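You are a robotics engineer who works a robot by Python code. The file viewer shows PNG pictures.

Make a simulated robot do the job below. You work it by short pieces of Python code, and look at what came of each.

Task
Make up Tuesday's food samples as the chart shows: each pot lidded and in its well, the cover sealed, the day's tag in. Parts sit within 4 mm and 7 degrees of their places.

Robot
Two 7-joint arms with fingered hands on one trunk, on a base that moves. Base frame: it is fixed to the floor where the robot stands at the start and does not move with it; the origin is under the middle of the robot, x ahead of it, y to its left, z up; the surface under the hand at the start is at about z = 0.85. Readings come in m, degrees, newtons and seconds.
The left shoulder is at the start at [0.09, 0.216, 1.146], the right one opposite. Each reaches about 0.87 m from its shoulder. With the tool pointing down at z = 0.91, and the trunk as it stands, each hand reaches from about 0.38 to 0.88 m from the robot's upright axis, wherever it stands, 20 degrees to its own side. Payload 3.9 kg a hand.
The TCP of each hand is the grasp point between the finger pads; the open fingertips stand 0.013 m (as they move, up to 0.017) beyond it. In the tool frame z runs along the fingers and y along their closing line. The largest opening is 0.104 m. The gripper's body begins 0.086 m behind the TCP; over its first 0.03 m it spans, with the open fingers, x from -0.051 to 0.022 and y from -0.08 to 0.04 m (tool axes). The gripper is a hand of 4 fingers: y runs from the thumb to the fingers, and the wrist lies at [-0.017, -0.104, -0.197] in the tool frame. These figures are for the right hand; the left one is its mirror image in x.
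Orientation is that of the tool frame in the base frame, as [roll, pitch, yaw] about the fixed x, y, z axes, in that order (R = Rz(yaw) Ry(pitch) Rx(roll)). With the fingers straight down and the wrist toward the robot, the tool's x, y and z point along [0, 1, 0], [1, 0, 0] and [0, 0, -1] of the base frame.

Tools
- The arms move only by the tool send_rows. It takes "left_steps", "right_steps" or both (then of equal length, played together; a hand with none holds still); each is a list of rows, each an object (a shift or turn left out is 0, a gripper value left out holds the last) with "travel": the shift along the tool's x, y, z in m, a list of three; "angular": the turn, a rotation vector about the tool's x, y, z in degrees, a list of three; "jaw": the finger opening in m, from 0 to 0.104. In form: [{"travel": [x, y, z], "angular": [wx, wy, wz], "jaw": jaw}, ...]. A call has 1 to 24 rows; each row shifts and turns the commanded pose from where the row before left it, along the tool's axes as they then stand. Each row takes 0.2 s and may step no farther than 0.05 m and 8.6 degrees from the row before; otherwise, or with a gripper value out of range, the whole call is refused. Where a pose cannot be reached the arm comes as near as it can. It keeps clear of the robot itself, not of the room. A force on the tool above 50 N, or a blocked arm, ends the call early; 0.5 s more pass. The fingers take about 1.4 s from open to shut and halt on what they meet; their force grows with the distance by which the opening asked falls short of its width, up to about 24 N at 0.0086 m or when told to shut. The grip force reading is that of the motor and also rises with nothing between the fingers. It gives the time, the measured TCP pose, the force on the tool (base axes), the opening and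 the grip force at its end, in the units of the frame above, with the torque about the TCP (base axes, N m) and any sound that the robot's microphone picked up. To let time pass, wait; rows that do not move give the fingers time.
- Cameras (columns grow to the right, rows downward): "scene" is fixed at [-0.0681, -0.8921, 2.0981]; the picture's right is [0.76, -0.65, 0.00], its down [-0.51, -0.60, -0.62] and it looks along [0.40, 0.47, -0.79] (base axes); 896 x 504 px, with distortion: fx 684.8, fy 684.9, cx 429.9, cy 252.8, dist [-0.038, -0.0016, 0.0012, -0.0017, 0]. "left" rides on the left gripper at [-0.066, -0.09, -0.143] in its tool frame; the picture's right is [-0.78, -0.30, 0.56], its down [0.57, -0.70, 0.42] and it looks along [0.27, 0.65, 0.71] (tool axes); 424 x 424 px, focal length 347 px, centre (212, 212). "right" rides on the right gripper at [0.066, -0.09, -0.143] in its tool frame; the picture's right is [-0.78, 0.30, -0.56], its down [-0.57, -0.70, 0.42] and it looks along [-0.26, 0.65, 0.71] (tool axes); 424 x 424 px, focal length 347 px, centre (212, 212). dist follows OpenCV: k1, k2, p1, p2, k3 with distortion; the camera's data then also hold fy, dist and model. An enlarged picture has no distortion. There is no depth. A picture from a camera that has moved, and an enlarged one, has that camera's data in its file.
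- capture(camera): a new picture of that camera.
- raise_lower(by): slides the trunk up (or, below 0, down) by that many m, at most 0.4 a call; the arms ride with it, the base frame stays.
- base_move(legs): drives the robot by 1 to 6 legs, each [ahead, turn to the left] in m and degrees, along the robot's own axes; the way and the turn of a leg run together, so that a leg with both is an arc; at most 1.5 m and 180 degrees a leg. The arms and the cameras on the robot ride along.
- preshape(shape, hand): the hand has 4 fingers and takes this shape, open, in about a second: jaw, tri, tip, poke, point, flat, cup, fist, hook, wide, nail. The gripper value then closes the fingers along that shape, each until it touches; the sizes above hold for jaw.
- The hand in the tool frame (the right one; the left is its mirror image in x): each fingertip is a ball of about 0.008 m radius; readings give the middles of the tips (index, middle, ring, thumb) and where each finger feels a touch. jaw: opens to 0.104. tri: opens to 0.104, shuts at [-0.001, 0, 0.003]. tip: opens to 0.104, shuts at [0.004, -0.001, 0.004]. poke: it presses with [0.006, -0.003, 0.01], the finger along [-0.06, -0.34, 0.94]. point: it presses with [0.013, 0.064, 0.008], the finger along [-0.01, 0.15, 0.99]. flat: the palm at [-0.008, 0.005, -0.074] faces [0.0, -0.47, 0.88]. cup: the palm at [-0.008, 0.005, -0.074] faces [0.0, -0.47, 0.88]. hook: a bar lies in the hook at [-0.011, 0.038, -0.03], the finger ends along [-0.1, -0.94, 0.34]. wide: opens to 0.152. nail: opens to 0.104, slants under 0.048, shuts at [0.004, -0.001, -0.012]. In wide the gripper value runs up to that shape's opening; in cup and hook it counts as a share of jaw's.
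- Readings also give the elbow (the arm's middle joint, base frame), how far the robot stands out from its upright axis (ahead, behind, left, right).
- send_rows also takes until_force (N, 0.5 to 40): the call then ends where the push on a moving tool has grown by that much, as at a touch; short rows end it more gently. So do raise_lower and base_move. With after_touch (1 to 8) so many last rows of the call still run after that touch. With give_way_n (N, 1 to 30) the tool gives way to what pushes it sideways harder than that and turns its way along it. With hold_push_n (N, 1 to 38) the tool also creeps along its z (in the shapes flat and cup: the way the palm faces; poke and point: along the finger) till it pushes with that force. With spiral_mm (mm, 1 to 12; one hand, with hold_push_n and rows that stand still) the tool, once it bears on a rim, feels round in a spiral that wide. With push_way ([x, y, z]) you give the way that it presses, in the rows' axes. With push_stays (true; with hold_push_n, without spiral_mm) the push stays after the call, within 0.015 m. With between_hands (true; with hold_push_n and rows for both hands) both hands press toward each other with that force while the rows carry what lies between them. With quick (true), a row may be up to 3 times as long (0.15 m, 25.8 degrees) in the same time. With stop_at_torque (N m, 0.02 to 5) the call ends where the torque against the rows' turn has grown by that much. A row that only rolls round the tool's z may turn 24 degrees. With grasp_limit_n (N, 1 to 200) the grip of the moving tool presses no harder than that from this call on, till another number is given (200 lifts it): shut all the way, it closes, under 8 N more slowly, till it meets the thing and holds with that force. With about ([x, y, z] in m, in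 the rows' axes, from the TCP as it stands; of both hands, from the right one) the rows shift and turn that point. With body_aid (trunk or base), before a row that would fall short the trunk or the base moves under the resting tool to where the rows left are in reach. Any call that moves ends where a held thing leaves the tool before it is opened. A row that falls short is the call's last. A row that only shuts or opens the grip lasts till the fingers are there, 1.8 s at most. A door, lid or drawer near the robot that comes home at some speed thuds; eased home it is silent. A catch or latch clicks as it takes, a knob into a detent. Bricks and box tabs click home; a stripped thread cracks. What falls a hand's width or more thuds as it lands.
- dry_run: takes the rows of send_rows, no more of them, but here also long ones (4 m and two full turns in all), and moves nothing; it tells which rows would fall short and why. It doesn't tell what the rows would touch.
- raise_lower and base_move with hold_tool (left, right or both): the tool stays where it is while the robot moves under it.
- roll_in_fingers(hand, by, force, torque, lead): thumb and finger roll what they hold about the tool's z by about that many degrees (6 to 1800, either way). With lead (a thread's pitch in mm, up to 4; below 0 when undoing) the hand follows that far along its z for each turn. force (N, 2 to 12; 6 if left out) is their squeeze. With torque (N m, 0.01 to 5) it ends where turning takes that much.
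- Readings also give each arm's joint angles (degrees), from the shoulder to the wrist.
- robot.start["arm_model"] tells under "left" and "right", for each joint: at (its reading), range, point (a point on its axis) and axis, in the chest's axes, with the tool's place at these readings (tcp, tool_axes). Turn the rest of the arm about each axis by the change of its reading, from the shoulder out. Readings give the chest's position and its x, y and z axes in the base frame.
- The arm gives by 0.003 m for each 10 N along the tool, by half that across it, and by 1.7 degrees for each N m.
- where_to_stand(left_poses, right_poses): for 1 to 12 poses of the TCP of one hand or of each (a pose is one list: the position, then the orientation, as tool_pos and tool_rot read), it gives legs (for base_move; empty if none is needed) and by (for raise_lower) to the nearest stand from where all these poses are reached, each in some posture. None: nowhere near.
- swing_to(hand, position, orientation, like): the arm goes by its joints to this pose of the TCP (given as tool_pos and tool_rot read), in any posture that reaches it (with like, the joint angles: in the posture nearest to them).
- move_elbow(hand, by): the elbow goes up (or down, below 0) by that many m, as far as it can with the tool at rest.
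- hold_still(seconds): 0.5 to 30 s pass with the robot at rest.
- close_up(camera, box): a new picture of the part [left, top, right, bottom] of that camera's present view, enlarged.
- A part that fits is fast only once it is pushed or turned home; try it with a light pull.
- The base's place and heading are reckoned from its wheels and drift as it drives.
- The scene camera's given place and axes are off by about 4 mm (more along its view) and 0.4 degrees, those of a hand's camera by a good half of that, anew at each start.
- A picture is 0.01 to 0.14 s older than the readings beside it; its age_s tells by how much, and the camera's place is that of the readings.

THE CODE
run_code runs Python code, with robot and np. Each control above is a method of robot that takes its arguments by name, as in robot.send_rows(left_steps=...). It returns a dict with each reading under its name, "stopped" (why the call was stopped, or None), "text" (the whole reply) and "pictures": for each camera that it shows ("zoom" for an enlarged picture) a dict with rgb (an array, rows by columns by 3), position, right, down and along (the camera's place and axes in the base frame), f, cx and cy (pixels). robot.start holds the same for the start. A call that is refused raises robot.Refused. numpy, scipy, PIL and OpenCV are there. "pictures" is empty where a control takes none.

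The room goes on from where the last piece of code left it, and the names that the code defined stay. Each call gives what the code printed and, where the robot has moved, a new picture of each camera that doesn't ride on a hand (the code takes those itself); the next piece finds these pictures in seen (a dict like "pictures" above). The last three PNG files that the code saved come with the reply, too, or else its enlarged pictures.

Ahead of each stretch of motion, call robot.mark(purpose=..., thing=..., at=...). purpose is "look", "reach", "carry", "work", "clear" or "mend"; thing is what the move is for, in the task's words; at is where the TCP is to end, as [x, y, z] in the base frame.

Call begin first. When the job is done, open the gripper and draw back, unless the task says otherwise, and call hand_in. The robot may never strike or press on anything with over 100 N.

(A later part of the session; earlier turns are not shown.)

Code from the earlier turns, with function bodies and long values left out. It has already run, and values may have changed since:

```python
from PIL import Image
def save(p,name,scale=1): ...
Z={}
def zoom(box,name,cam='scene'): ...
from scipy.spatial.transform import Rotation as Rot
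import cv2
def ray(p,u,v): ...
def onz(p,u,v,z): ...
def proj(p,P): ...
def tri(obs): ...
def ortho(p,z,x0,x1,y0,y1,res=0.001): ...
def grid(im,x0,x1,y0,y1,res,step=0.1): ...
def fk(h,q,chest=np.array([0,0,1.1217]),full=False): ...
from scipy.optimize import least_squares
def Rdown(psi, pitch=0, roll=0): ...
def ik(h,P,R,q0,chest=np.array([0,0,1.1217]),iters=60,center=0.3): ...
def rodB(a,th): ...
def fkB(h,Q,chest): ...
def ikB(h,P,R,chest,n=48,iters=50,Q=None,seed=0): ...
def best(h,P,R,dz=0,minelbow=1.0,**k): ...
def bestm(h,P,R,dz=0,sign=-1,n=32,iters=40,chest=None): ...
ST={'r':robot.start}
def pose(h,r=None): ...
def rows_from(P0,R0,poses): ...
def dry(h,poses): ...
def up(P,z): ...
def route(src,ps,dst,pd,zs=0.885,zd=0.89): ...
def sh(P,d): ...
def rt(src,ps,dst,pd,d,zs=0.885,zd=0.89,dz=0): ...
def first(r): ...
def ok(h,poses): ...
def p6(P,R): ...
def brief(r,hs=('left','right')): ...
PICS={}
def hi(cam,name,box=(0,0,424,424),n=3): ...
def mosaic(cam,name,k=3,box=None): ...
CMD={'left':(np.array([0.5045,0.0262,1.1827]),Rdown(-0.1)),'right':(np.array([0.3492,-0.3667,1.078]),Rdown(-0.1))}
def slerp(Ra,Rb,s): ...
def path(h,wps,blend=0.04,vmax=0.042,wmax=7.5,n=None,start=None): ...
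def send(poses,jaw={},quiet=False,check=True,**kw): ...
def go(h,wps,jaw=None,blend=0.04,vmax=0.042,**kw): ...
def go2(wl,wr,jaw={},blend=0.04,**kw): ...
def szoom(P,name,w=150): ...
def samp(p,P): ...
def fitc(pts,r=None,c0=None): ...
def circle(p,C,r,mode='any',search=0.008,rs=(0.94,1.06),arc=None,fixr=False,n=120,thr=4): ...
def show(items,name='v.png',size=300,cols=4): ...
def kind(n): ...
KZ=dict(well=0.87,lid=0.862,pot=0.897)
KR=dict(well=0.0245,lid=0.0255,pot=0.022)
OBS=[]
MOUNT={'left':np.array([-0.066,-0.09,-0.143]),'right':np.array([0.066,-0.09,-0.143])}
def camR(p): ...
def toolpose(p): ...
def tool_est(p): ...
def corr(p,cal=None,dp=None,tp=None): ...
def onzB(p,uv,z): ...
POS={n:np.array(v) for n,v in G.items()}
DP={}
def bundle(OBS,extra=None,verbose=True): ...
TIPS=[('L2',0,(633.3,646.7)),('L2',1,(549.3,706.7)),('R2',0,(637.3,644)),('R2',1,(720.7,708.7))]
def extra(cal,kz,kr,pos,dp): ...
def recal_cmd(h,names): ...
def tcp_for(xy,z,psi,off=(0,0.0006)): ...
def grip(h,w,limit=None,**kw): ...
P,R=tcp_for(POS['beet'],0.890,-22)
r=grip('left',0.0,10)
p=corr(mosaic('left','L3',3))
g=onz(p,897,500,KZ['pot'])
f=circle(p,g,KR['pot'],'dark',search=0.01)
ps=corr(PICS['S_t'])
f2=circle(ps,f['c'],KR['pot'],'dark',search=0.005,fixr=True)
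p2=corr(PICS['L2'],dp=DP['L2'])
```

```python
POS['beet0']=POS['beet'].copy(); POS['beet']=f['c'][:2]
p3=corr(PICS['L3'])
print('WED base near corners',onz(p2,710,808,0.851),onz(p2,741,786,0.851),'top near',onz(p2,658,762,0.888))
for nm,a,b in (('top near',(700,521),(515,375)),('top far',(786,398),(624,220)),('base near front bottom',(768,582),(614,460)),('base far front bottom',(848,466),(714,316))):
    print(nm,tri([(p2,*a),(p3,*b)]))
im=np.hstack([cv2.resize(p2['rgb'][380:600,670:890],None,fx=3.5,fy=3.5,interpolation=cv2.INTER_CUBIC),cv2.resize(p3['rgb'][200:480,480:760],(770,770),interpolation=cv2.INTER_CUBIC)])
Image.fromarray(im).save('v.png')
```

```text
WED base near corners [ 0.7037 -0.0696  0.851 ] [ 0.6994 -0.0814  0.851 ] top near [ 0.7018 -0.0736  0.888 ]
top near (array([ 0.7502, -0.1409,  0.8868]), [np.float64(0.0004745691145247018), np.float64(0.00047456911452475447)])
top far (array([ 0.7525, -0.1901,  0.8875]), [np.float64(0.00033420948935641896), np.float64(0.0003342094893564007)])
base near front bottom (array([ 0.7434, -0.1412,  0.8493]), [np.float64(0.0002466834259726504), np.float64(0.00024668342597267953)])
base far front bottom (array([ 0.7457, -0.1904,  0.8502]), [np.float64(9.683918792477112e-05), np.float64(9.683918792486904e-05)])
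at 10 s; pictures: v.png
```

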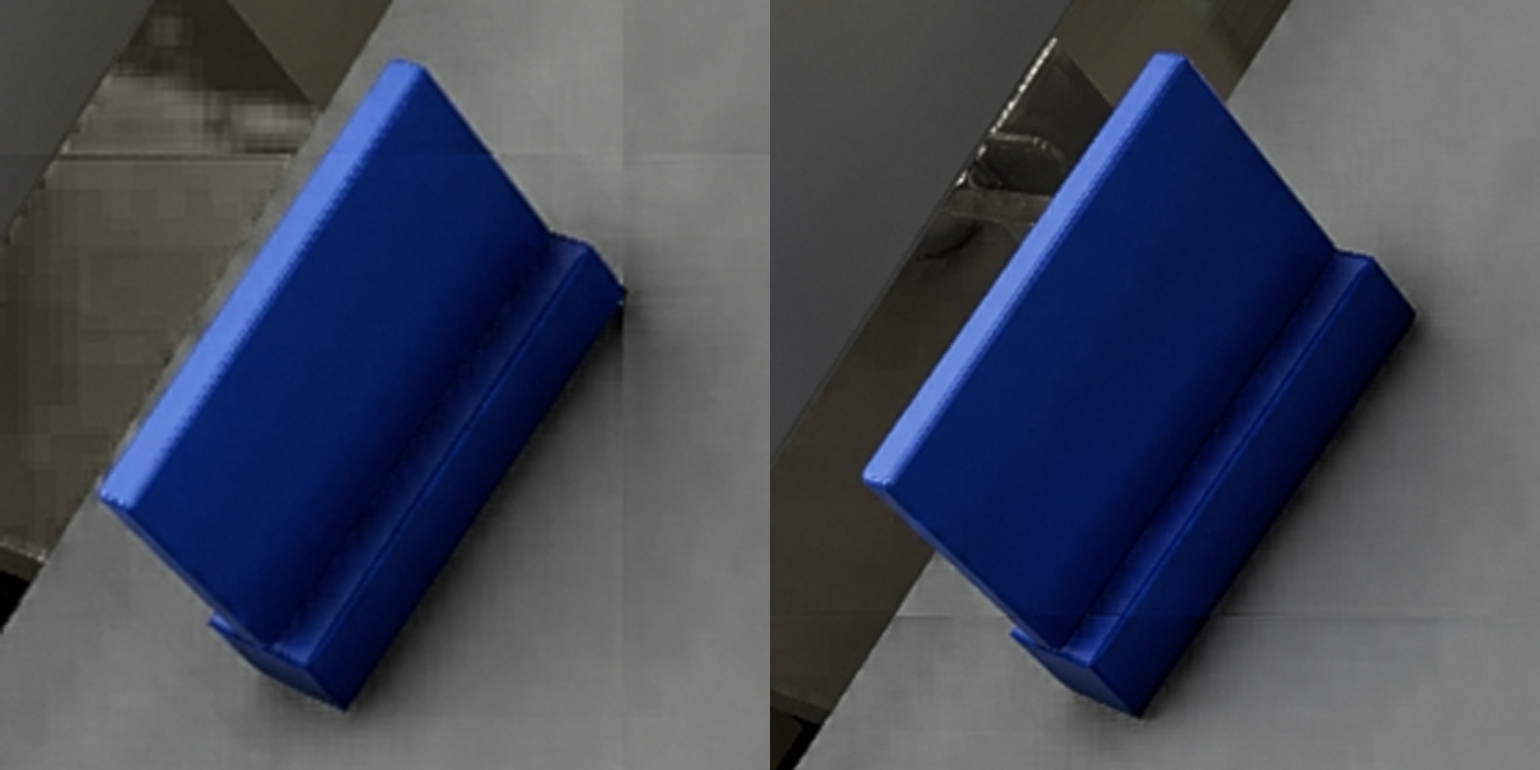

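```python
CMD['left']=(CMD['left'][0]+np.array([-0.0007,0.0005,-0.0003]),CMD['left'][1])
P,R=tcp_for(POS['beet'],0.890,-12)
robot.mark(purpose='mend',thing='beetroot pot that slid out of the fingers',at=P.tolist())
a=path('left',[(P+0.056*R[:,0],R)],n=4); b=path('left',[(P,R)],vmax=0.02,start=a[-1])
r=send({'left':a+b},{'left':0.07},grasp_limit_n=200)
r=grip('left',0.049); print(r['left_fingertips'])
p=corr(mosaic('left','L4',3,(1,3,1,3)))
f=circle(p,np.r_[POS['beet'],KZ['pot']],KR['pot'],'dark',search=0.005); print(f['c'],f['r'],f['n'],f['rms'],'in tool',p['tool'][1].T@(f['c']-p['tool'][0]))
Image.fromarray(p['rgb'][424:,424:]).save('l.png')
save(szoom((0.61,-0.14,0.90),'S_t'),'s.png')
```

```text
t 11.7 stopped None {}
  left [0.6165, -0.1478, 0.8902] [-179.9, 0.2, 77.9] F [0.2, 0.6, -0.6] T [-0.03, 0.04, 0.01] w 0.0683 g 0.0 q [89.8, 2.4, -68.5, 22.5, -113.9, 54.7, -149.3]
t 13.0 stopped None {}
  left [0.6163, -0.148, 0.8901] [-179.8, 0.2, 78.2] F [-0.5, -0.1, 0.8] T [0.0, 0.0, -0.01] w 0.0486 g 0.0 q [89.9, 2.3, -68.6, 22.4, -113.9, 54.7, -149.2]
[[-0.0093, 0.0313, 0.0034], [0.0111, 0.032, 0.0043], [0.0299, -0.0073, -0.0541], [-0.0004, -0.0322, 0.0019]]
[ 0.6183 -0.1492  0.9016] 0.02254065318120399 69 0.07497422080744624 in tool [-0.0004  0.0018 -0.0111]
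at 13 s; pictures: scene, l.png, s.png
```

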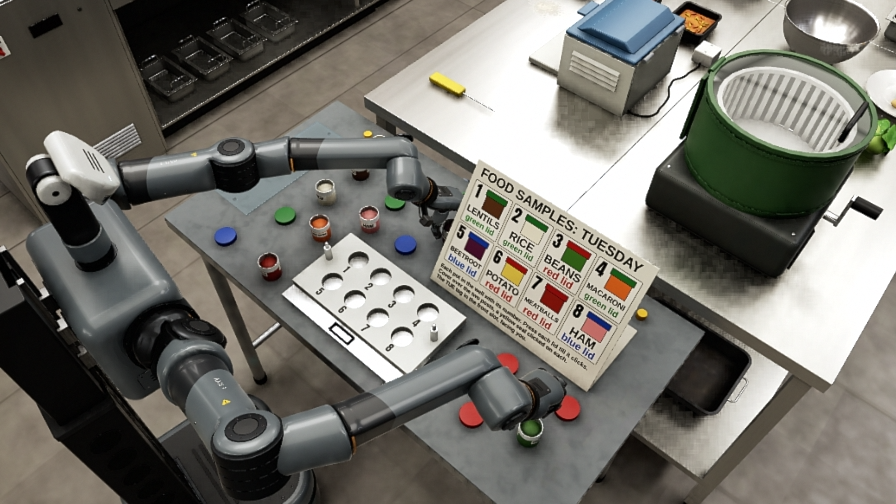

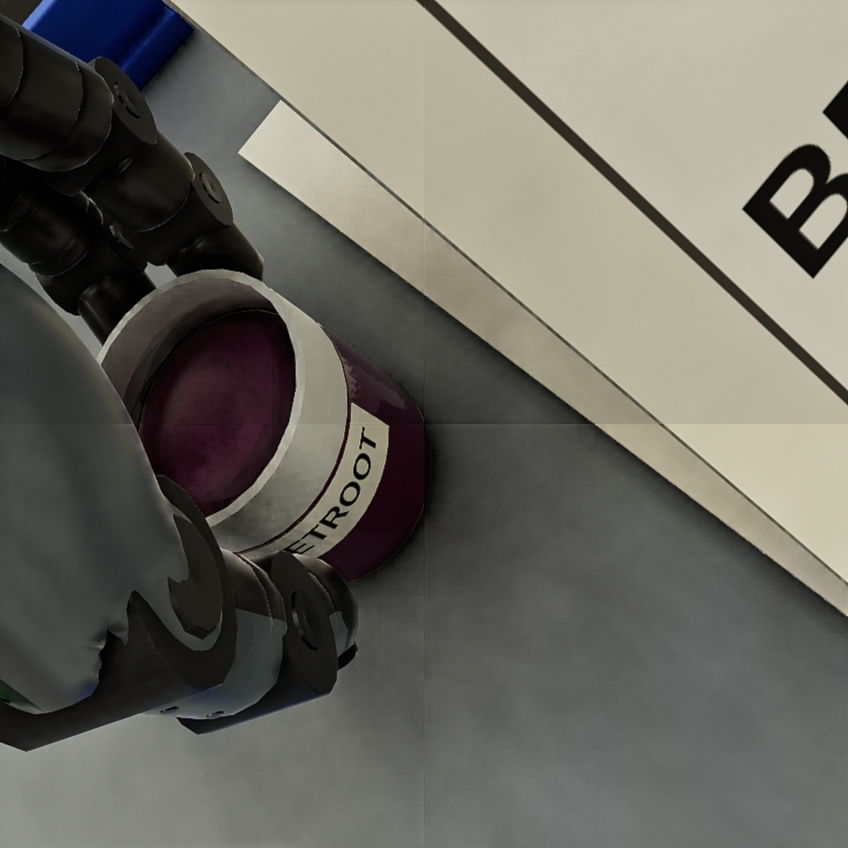

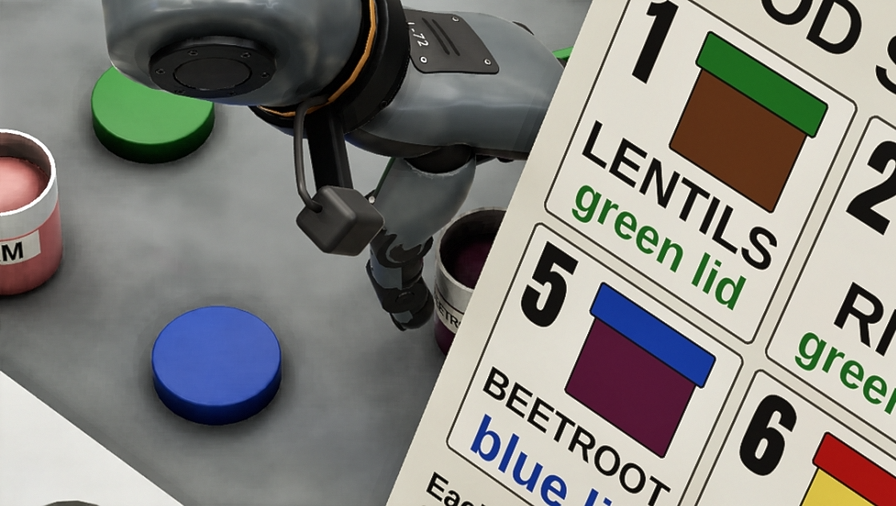

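```python
r=grip('left',0.040); print(r['text'][:700])
p=corr(mosaic('left','L5',3,(1,3,1,3)))
f=circle(p,np.r_[POS['beet'],KZ['pot']],KR['pot'],'dark',search=0.005); print(f['c'],f['r'],f['n'],f['rms'],'in tool',p['tool'][1].T@(f['c']-p['tool'][0]))
Image.fromarray(p['rgb'][424:,424:]).save('l.png')
```

```text
t 14.1 stopped None {}
  left [0.6163, -0.148, 0.89] [-179.8, 0.2, 78.1] F [-0.5, 0.8, 0.1] T [-0.02, 0.01, 0.05] w 0.0404 g 4.3 q [89.9, 2.3, -68.6, 22.4, -113.9, 54.7, -149.2]
t: 14.1
left_tool_pos: [0.6163, -0.148, 0.89]
left_tool_rot: [-179.8, 0.2, 78.1]
left_force: [-0.5, 0.8, 0.1]
left_mean force: [0.01, 0.1, 0.16]
left_ft_torque: [-0.02, 0.01, 0.05]
left_width: 0.0404
left_grip_force: 4.3
left_shape: tri
left_fingertips: [[-0.0093, 0.0282, 0.0041], [0.0112, 0.0268, 0.0036], [0.0299, -0.0069, -0.0589], [-0.0002, -0.0281, 0.0026]]
left_touch: [[-0.008, 0.0234, 0.0041], [0.0094, 0.022, 0.0033], -, [0.0012, -0.0208, 0.0037]]
left_joint angles: [89.9, 2.3, -68.6, 22.4, -113.9, 54.7, -149.2]
left_elbow: [0.2646, 0.1151, 1.1232]
right_tool_pos: [0.3957, -0.6058, 0.9896]
right_tool_rot: [180.0, 0.0, 89.9]
right_force: [-0.4, 0.4, 0.3]
right_mean force: [0.3, 0.07, 0.
[ 0.6177 -0.1486  0.9016] 0.022546414496100814 66 0.054855794514479535 in tool [ 0.      0.001  -0.0112]
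at 14 s; pictures: scene, l.png
```

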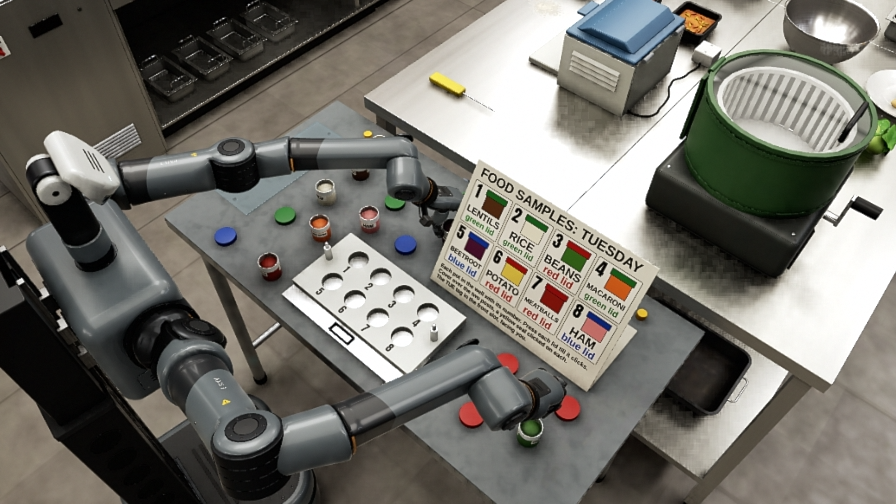

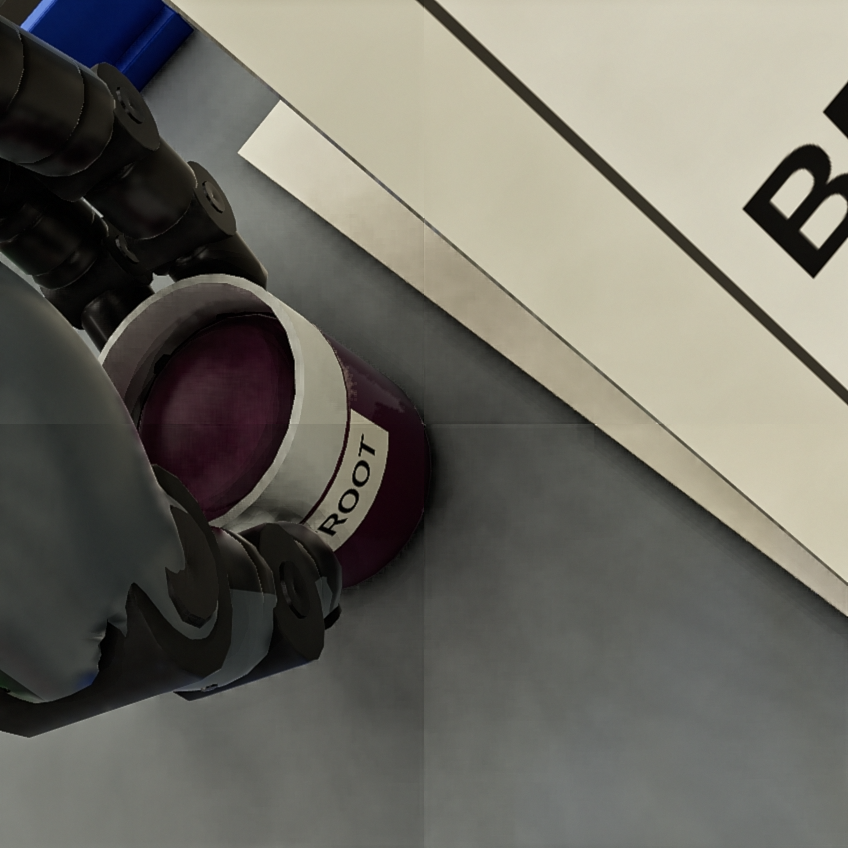

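```python
OFFP={'left':(0.0,0.001),'right':(0.0,0.001)}
P5,R5=tcp_for(POS['w5'],0.928,-12,OFFP['left'])
robot.mark(purpose='carry',thing='beetroot pot to well 5',at=[P5[0],P5[1],0.896])
P0=CMD['left'][0]
r=go('left',[(P0+[-0.004,0.008,0.035],R5),(np.array([0.55,-0.11,0.95]),R5),(P5+[0.01,0,0.02],R5),(P5,R5)],blend=0.03)
print(r['left_fingertips'],r.get('left_touch'))
p=corr(mosaic('left','L6',3)); save(p,'l.png')
save(szoom((0.36,-0.11,0.90),'S_t'),'s.png')
```

```text
t 15.6 stopped stopped in row 6 (left hand): the held thing left the tool; the commanded pose is now the measured one {}
  left [0.5304, -0.109, 0.9483] [179.6, 0.3, 78.1] F [0.2, 0.1, -0.2] T [0.01, 0.03, 0.0] w 0.039 g 0.0 q [89.3, 27.9, -70.7, 70.4, -117.6, 68.5, -126.8]
[[-0.0087, 0.0269, 0.004], [0.0107, 0.0269, 0.0044], [0.03, -0.0073, -0.0541], [0.0005, -0.029, 0.0032]] None
at 16 s; pictures: scene, l.png, s.png
```

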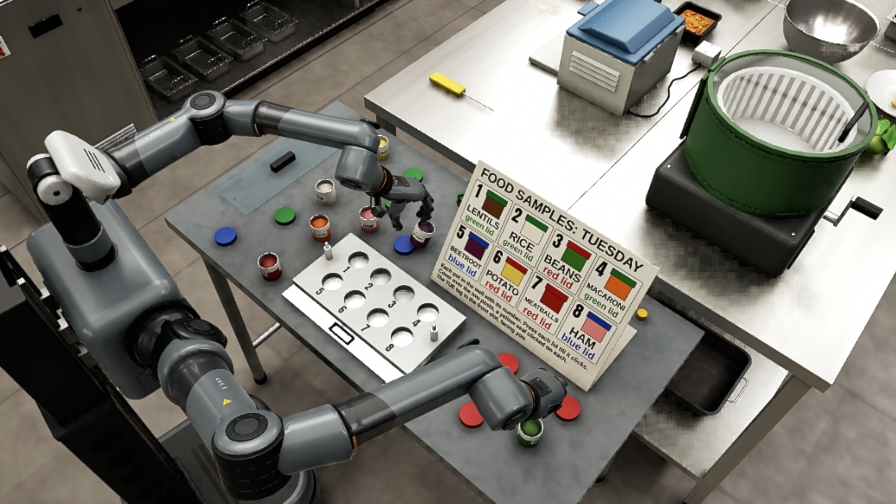

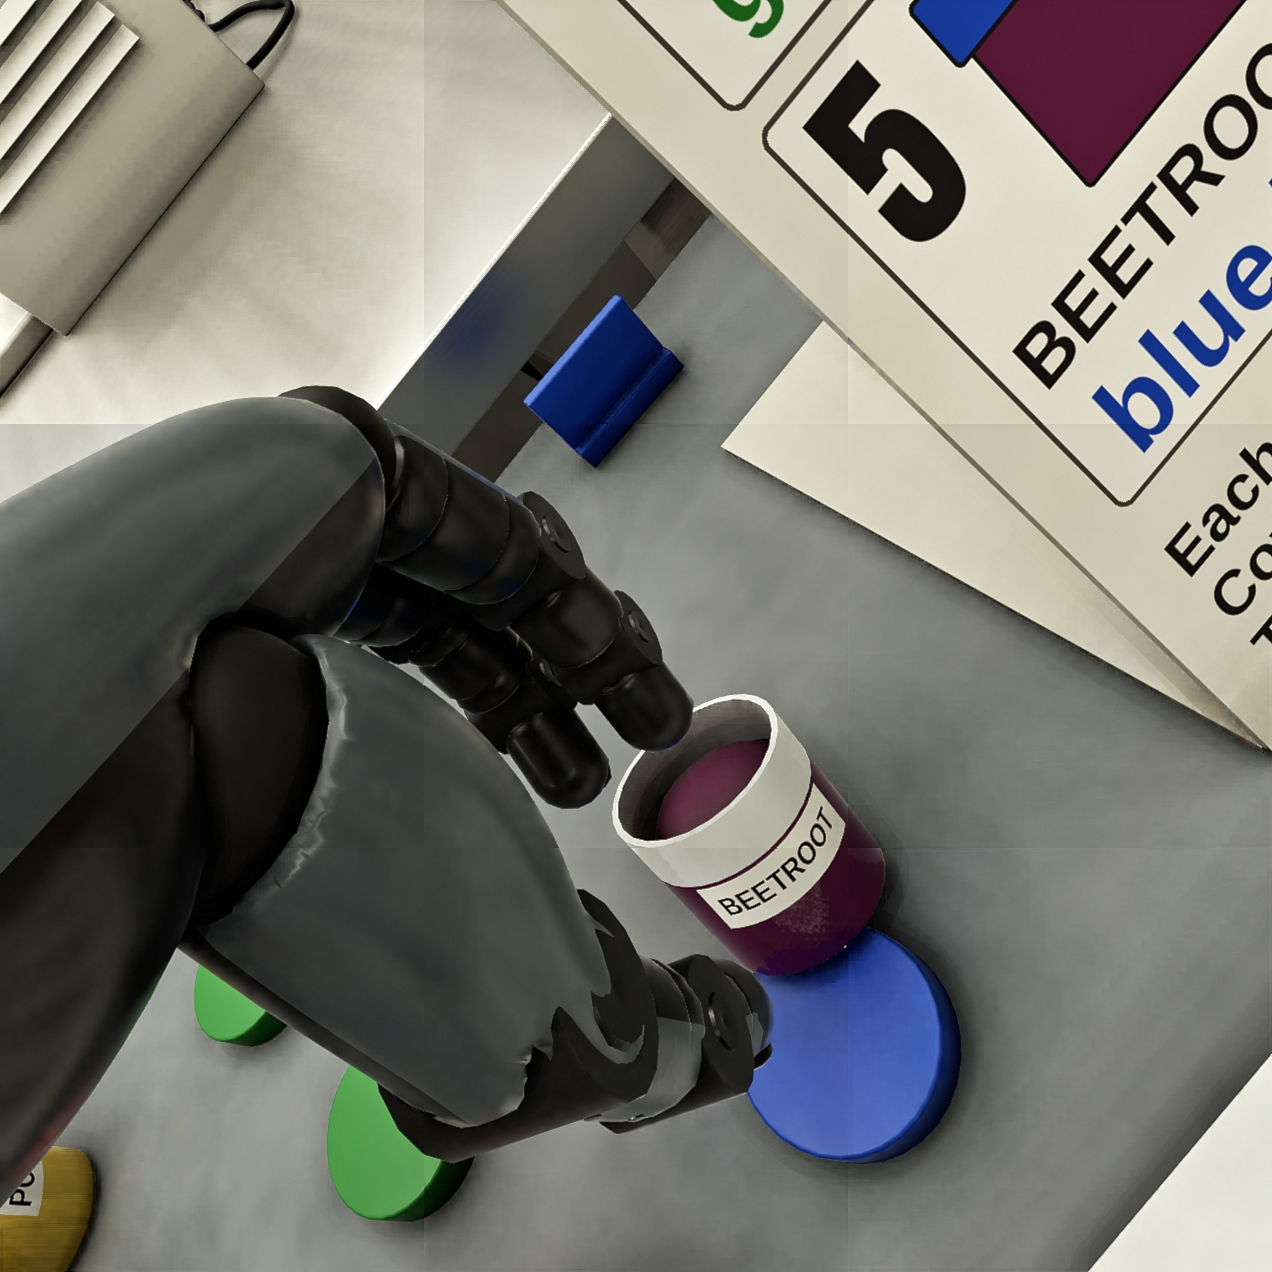

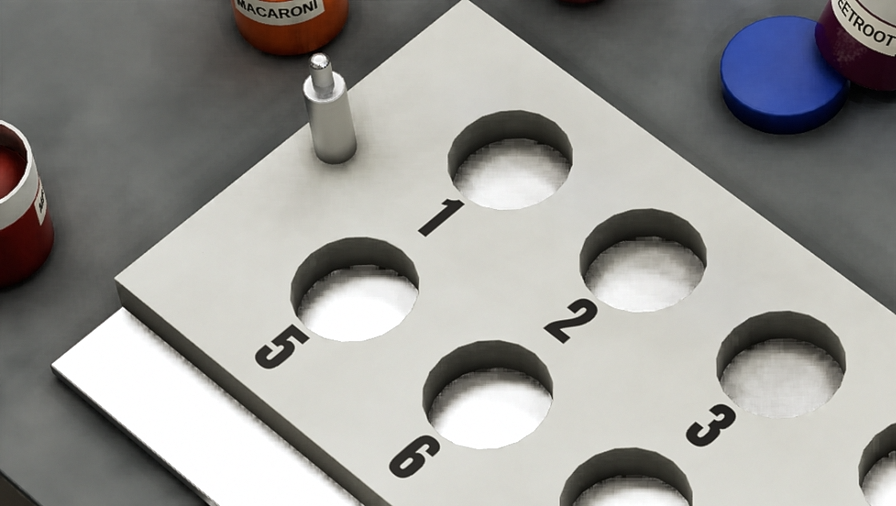

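```python
print(r['text'][:200])
ps=corr(szoom((0.555,-0.11,0.885),'S_t2')); save(ps,'s.png',1.5)
p6_=corr(PICS['L6'])
def frame(a):
    a=np.array(a,float);a/=np.linalg.norm(a); e1=np.cross([0,1,0],a);e1/=np.linalg.norm(e1); return np.stack([e1,np.cross(a,e1),a],1)
def inframe(p,O,Rf):
    q=dict(p); q['position']=Rf.T@(p['position']-O)
    for k in('right','down','along'): q[k]=Rf.T@p[k]
    return q
# rough rim points picked in the hand picture
uv=np.array([(612,812),(625,838),(655,846),(700,835),(740,803),(768,762),(779,722),(768,700),(740,695),(705,705),(640,755),(620,785)],float)
def c3res(x,obs,r):
    Rf=frame([x[3],x[4],1]); out=[]
    for p,uv in obs:
        P=onzB(inframe(p,x[:3],Rf),uv,0); out.append((np.linalg.norm(P[:,:2],axis=1)-r)*1e3)
    return np.concatenate(out)
s=least_squares(c3res,[0.57,-0.11,0.9,0.25,0],args=([(p6_,uv)],0.0225),x_scale=[1e-3]*3+[0.02]*2); print(s.x,s.fun.std())
def circle3(pics,x,r,mode,search=0.004,prior=None):
    x=np.array(x,float)
    for it in range(2):
        Rf=frame([x[3],x[4],1]); obs=[];fs=[]
        for p in pics:
            q=inframe(p,x[:3],Rf); f=circle(q,(0,0,0),r,mode,search=search,rs=(0.97,1.03)); obs.append((p,f['uv'])); fs.append((q,f,''))
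        s=least_squares(c3res,x,args=(obs,r),x_scale=[1e-3]*3+[0.02]*2,loss='cauchy',f_scale=0.15); x=s.x
    return x,fs,s.fun.std()
x,fs,e=circle3([p6_],s.x,0.0225,'dark'); print(x,e,np.degrees(np.arctan(np.hypot(x[3],x[4]))))
x,fs,e=circle3([p6_,ps],x,0.0225,'dark'); print(x,e,np.degrees(np.arctan(np.hypot(x[3],x[4]))))
TILT=x
fl=circle(p6_,(0.522,-0.095,KZ['lid']),0.025,'col',search=0.012); print('lid',fl['c'],fl['r'],fl['n'])
fl2=circle(ps,(0.522,-0.095,KZ['lid']),0.025,'col',search=0.012); print('lid',fl2['c'],fl2['r'],fl2['n'])
show(fs+[(p6_,fl,''),(ps,fl2,'')])
```

```text
t: 15.6
left_tool_pos: [0.5304, -0.109, 0.9483]
left_tool_rot: [179.6, 0.3, 78.1]
left_force: [0.2, 0.1, -0.2]
left_ft_torque: [0.01, 0.03, 0.0]
left_width: 0.039
left_grip_force: 0.0
left_shape: tri

[ 0.5698 -0.1151  0.9046  0.4193 -0.1575] 0.3990938809714974
[ 0.5704 -0.1149  0.9046  0.4142 -0.1528] 0.06442963498596803 23.81907109705586
[ 0.5682 -0.1155  0.9074  0.4294 -0.1554] 0.20305441193963789 24.543816007582986
lid [ 0.5208 -0.0951  0.8629] 0.024987957819363586 75
lid [ 0.52   -0.0943  0.8629] 0.02495476297302472 94
at 16 s; pictures: s.png, v.png
```

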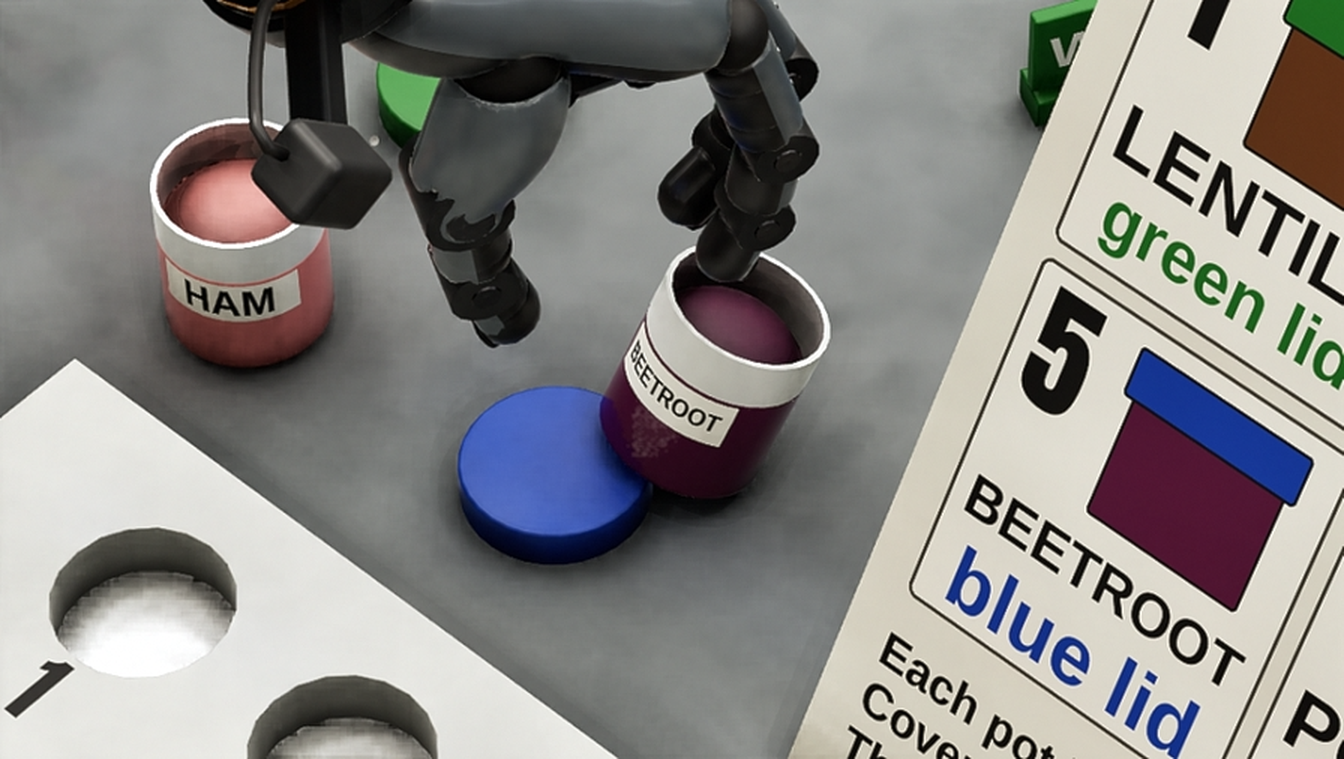

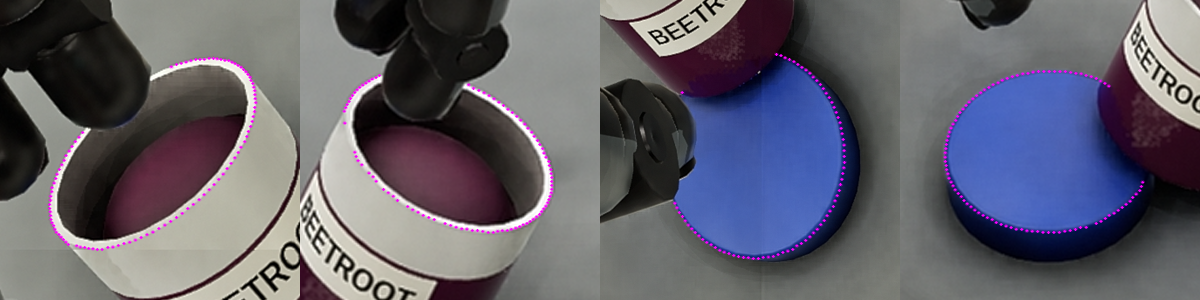

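```python
def az_on_cyl(p,u,v,c,r=0.0225):
    o,d=ray(p,u,v); oc=o[:2]-c; A=d[:2]@d[:2]; B=2*oc@d[:2]; C=oc@oc-r*r; t=(-B-np.sqrt(max(B*B-4*A*C,0)))/(2*A); P=o+t*d
    return round(float(np.degrees(np.arctan2(P[1]-c[1],P[0]-c[0]))),1),round(float(P[2]),4)
print('label ends before',az_on_cyl(p2,890,1012,POS['beet0']),az_on_cyl(p2,968,918,POS['beet0']))
print('label ends after',az_on_cyl(p3,966,668,POS['beet']),az_on_cyl(p3,1066,525,POS['beet']))
TILT=np.array([0.5704,-0.1149,0.9046,0.4142,-0.1528])
ax=frame([TILT[3],TILT[4],1])[:,2]; print(ax)
def Ralign(psi,ax):
    R=Rdown(psi); v=np.cross([0,0,1],ax); return Rot.from_rotvec(v/np.linalg.norm(v)*np.arccos(ax[2])).as_matrix()@R
for psi in (30,15,0,-20,-40,-60):
    R=Ralign(psi,ax); P=TILT[:3]-0.013*ax
    print(psi,ok('left',[(P+0.04*ax,R),(P,R)]),'wrist',P+R@[0.017,-0.104,-0.197],'cam',P+R@MOUNT['left'])
```

```text
label ends before (140.6, 0.8818) (-141.3, 0.8795)
label ends after (141.9, 0.8793) (-141.2, 0.8814)
[ 0.3789 -0.1398  0.9148]
30 0.019/17.0 wrist [ 0.5479 -0.1802  1.1051] cam [ 0.5753 -0.2354  1.0263]
15 0.016/10.0 wrist [ 0.5428 -0.1539  1.1112] cam [ 0.5526 -0.2212  1.0378]
0 0.012/6.0 wrist [ 0.5444 -0.1267  1.1147] cam [ 0.5346 -0.2009  1.0484]
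-20 0.011/5.0 wrist [ 0.5565 -0.0921  1.115 ] cam [ 0.5197 -0.167   1.0598]
-40 0.02/13.0 wrist [ 0.5787 -0.0635  1.1101] cam [ 0.5168 -0.1289  1.0667]
-60 0.028/28.0 wrist [ 0.6084 -0.0441  1.1008] cam [ 0.5264 -0.0914  1.0685]
at 16 s; pictures: scene
```

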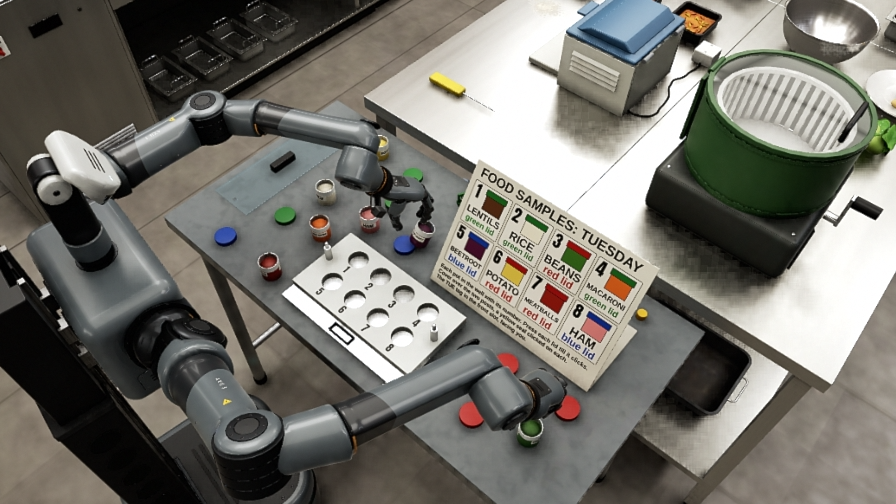

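```python
p4=corr(PICS['L4'])
print('collar lower edge',[az_on_cyl(p4,424+u,424+v,np.array([0.6183,-0.1492])) for u,v in [(350,400),(335,470),(290,530)]],'rim',[az_on_cyl(p4,424+u,424+v,np.array([0.6183,-0.1492])) for u,v in [(303,400),(280,465)]],'bottom',[az_on_cyl(p4,424+u,424+v,np.array([0.6183,-0.1492])) for u,v in [(428,480),(400,550)]])
Image.fromarray(p4['rgb'][424+250:424+600,424+150:424+500]).resize((1050,1050),Image.LANCZOS).save('v.png')
for fr in (1,0.8,0.6):
    a2=Rot.from_rotvec(fr*np.arccos(ax[2])*np.cross([0,0,1],ax)/np.linalg.norm(np.cross([0,0,1],ax))).apply([0,0,1])
    for psi in (-10,-20,-28):
        R=Ralign(psi,a2); P=TILT[:3]-0.0215*ax
        print(fr,psi,ok('left',[(P+0.035*ax,slerp(Rdown(psi),R,0.5)),(P,R)]),ok('left',[(P+0.035*ax,R),(P,R)]))
```

```text
collar lower edge [(-124.9, 0.8864), (-154.9, 0.8867), (173.9, 0.8862)] rim [(-136.4, 0.9014), (-162.7, 0.9011)] bottom [(-139.1, 0.8545), (-174.2, 0.8528)]
1 -10 0.009/3.0 0.01/4.0
1 -20 0.007/3.0 0.009/4.0
1 -28 0.025/9.0 0.012/6.0
0.8 -10 ok 0.004/1.0
0.8 -20 ok ok
0.8 -28 0.008/2.0 0.007/3.0
0.6 -10 ok ok
0.6 -20 ok ok
0.6 -28 ok ok
at 16 s; pictures: scene, v.png
```

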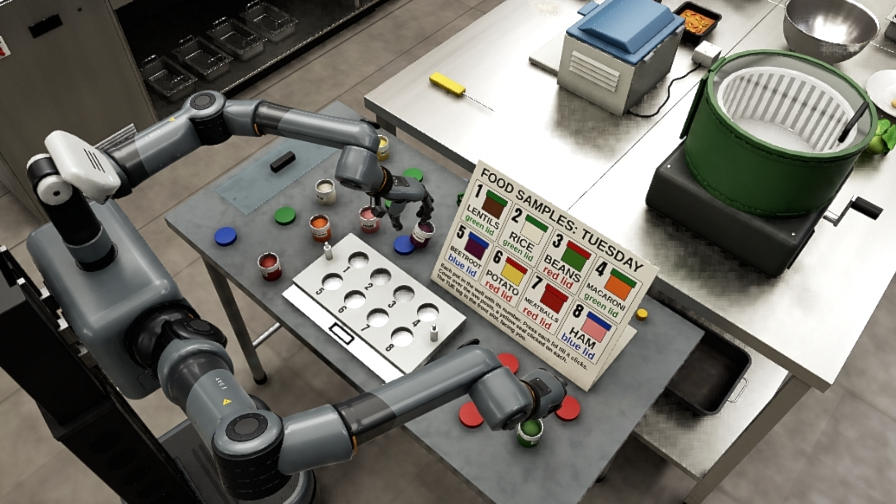

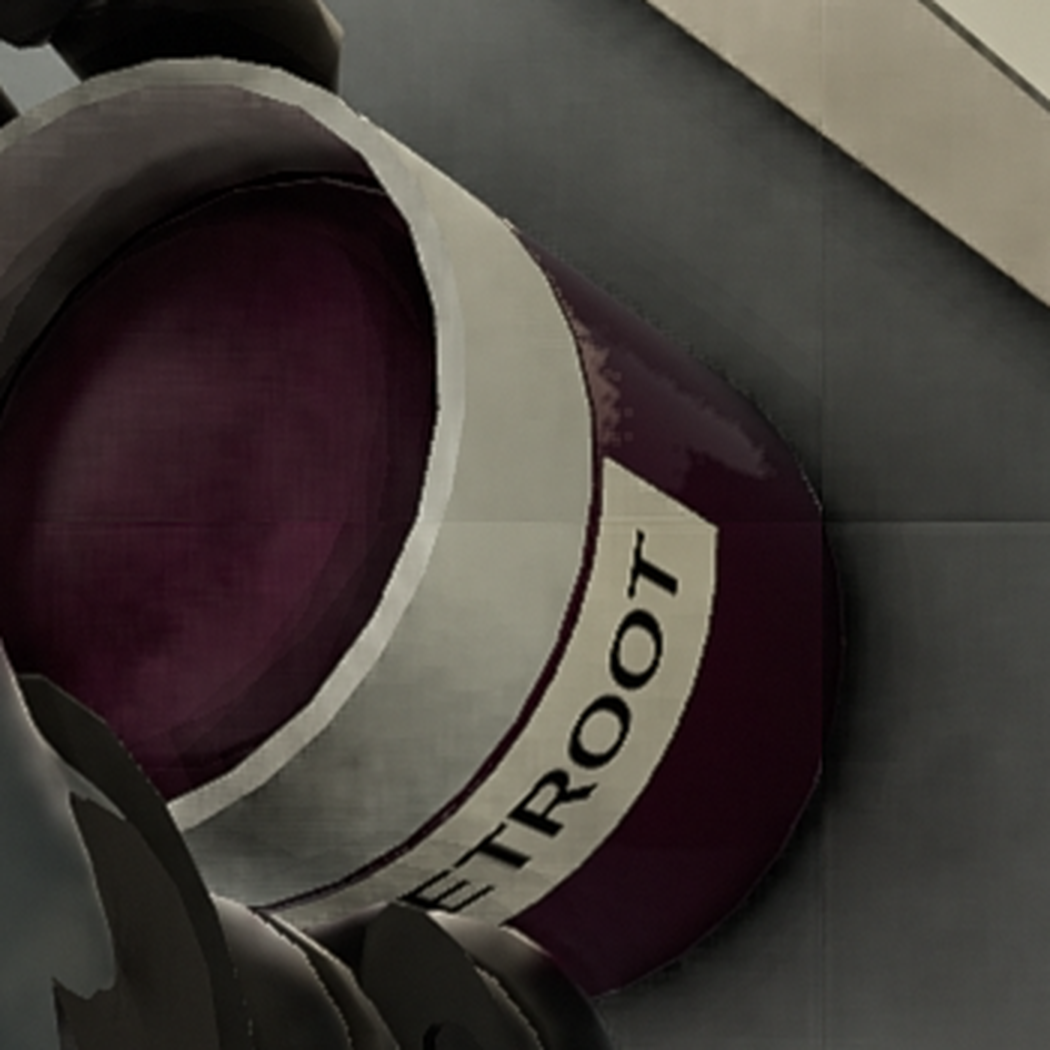

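```python
a2=Rot.from_rotvec(0.8*np.arccos(ax[2])*np.cross([0,0,1],ax)/np.linalg.norm(np.cross([0,0,1],ax))).apply([0,0,1])
R=Ralign(-20,a2); P=TILT[:3]-0.021*ax-R@np.array([0.0005,0.001,0])
robot.mark(purpose='mend',thing='beetroot pot leaning on the blue lid',at=P.tolist())
r=go('left',[(P+0.04*ax,slerp(Rdown(-20),R,0.75)),(P,R)],jaw=0.066,blend=0.012,vmax=0.02)
p=corr(mosaic('left','L7',3,(1,3,1,3)))
x,fs,e=circle3([p],TILT,0.0225,'dark'); Pt,Rt=p['tool']; a=frame([x[3],x[4],1])[:,2]
print(x,e,'rim in tool',Rt.T@(x[:3]-Pt),'axis in tool',Rt.T@a,'axis point at tips',Rt.T@(x[:3]-0.0247*a-Pt))
Image.fromarray(p['rgb'][424:,424:]).save('l.png')
```

```text
t 17.2 stopped None {}
  left [0.561, -0.1119, 0.8851] [-161.3, -0.2, 69.8] F [0.5, -0.3, 0.8] T [0.01, -0.01, 0.01] w 0.0659 g 0.1 q [88.9, 5.6, -66.2, 23.4, -103.1, 70.9, -165.3]
[ 0.569  -0.1147  0.906   0.4161 -0.1525] 0.07490016775936327 rim in tool [ 0.0006  0.0019 -0.0214] axis in tool [ 0.0039  0.0907 -0.9959] axis point at tips [ 0.0005 -0.0004  0.0032]
at 17 s; pictures: scene, l.png
```

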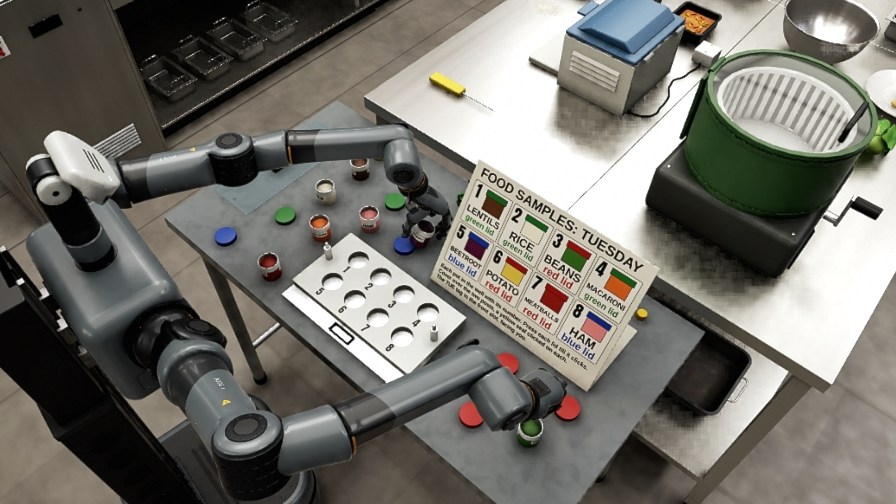

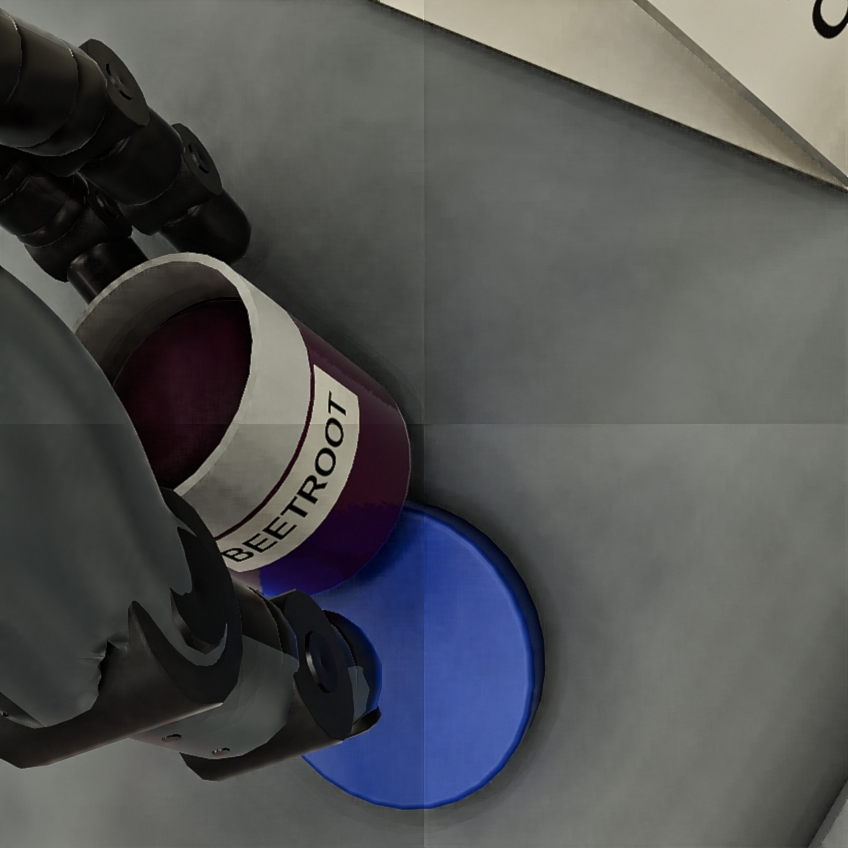

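```python
def inhand(h,name,r_=0.0225,mode='dark',guess=(0.0005,0.001,-0.021),axg=(0,0,-1),k=3,box=(1,3,1,3),search=0.004):
    if h=='right': box=(box[0],box[1],k-box[3],k-box[2])
    p=corr(mosaic(h,name,k,box)); Pt,Rt=p['tool']; a=Rt@np.array(axg,float); c=Pt+Rt@np.array(guess)
    x,fs,e=circle3([p],[*c,a[0]/a[2],a[1]/a[2]],r_,mode,search=search); a=frame([x[3],x[4],1])[:,2]
    ct,at=Rt.T@(x[:3]-Pt),Rt.T@a
    print(name,'centre',x[:3],'in tool mm',ct*1e3,'axis in tool',at,'rms %.2f n %d'%(e,fs[0][1]['n']))
    return p,ct,at,fs
r=grip('left',0.037); print(r['left_fingertips'],r.get('left_touch'),r['left_mean force'])
p,ct,at,fs=inhand('left','L8',axg=(0,0.07,-1))
Image.fromarray(p['rgb'][424:,424:]).save('l.png')
```

```text
t 18.7 stopped None {}
  left [0.5611, -0.1117, 0.8852] [-161.4, -0.2, 69.8] F [1.1, 0.3, -0.1] T [0.01, 0.01, -0.01] w 0.0377 g 6.0 q [88.8, 5.6, -66.2, 23.4, -103.1, 70.9, -165.3]
[[-0.0098, 0.0255, 0.0034], [0.0114, 0.0258, 0.0032], [0.0294, -0.0066, -0.0586], [0.0001, -0.0281, 0.0029]] [[-0.0082, 0.0211, 0.0028], [0.0082, 0.0214, 0.0025], None, [0.0003, -0.0216, 0.0028]] [-0.2, -0.01, 0.08]
L8 centre [ 0.5673 -0.1142  0.9072] in tool mm [  0.3118  -0.0769 -21.8161] axis in tool [ 0.0108  0.082  -0.9966] rms 0.07 n 51
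at 19 s; pictures: scene, l.png
```

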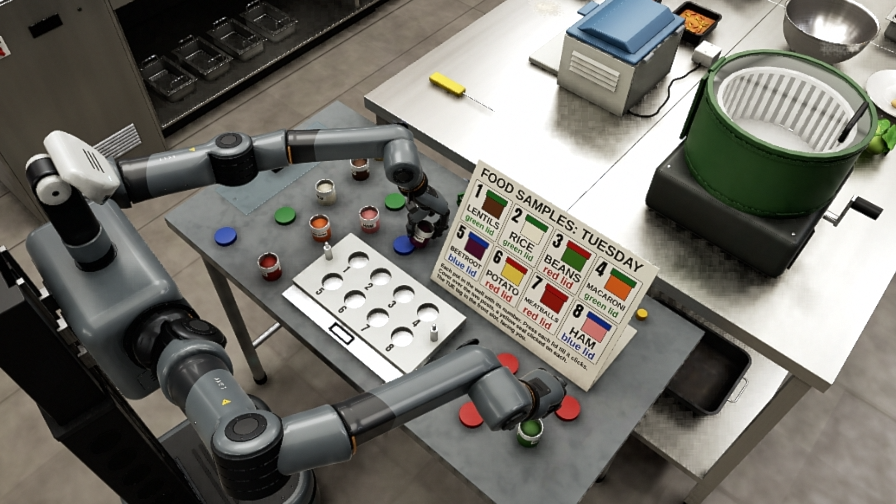

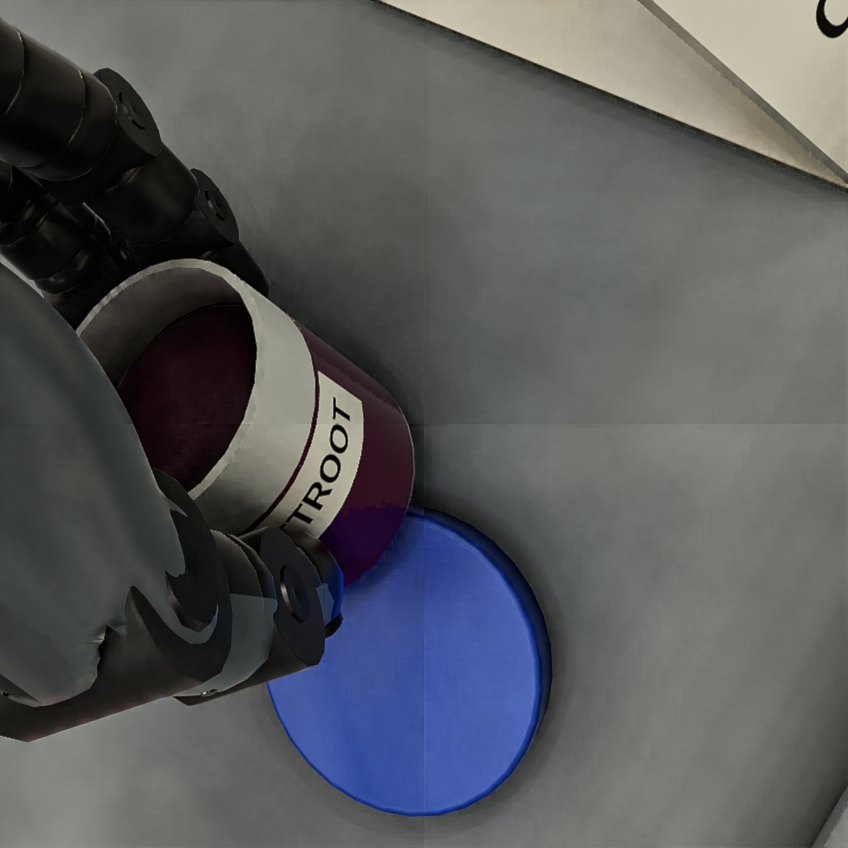

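```python
P0=CMD['left'][0]; Ru=Rdown(-20,pitch=4.5)
print('pot axis then',Ru@np.array([0.008,0.082,-0.9966]))
robot.mark(purpose='carry',thing='beetroot pot to well 5',at=[0.327,-0.083,0.892])
r=go('left',[(P0+[0,0,0.008],slerp(CMD['left'][1],Ru,0.2)),(P0+[-0.003,0.001,0.016],Ru)],vmax=0.008,blend=0.004)
print(r['left_fingertips'],r.get('left_touch'))
p,ct,at,fs=inhand('left','L9',axg=(0,0.07,-1))
Image.fromarray(p['rgb'][424:,424:]).save('l.png')
r=robot.hold_still(seconds=0.6); ST['r']=r; print(r['left_mean force'],r['left_width'],r['left_grip_force'],r['t'])
p,ct,at,fs=inhand('left','L10',axg=(0,0.07,-1)); show(fs,cols=1,size=500)
```

```text
pot axis then [0.0061 0.0063 1.    ]
t 20.2 stopped None {}
  left [0.5578, -0.109, 0.9026] [175.4, 0.0, 70.2] F [0.7, -0.1, -0.7] T [0.0, 0.01, 0.01] w 0.0377 g 3.5 q [84.8, 26.9, -73.2, 66.6, -119.6, 55.9, -134.8]
[[-0.0098, 0.0255, 0.0034], [0.0114, 0.0258, 0.0032], [0.0303, -0.0055, -0.0612], [-0.0001, -0.0296, 0.0026]] [[-0.0066, 0.0197, 0.0042], [0.0093, 0.0195, 0.0032], None, [-0.0001, -0.0227, 0.0036]]
L9 centre [ 0.5559 -0.109   0.9225] in tool mm [  0.0576  -0.2382 -19.8915] axis in tool [-0.0231  0.0648 -0.9976] rms 0.06 n 63
[0.44, 0.06, -0.5] 0.0377 2.4 20.8
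L10 centre [ 0.5554 -0.108   0.9234] in tool mm [  1.0233  -1.0693 -20.518 ] axis in tool [ 0.026   0.0513 -0.9983] rms 0.07 n 63
at 21 s; pictures: scene, l.png, v.png
```

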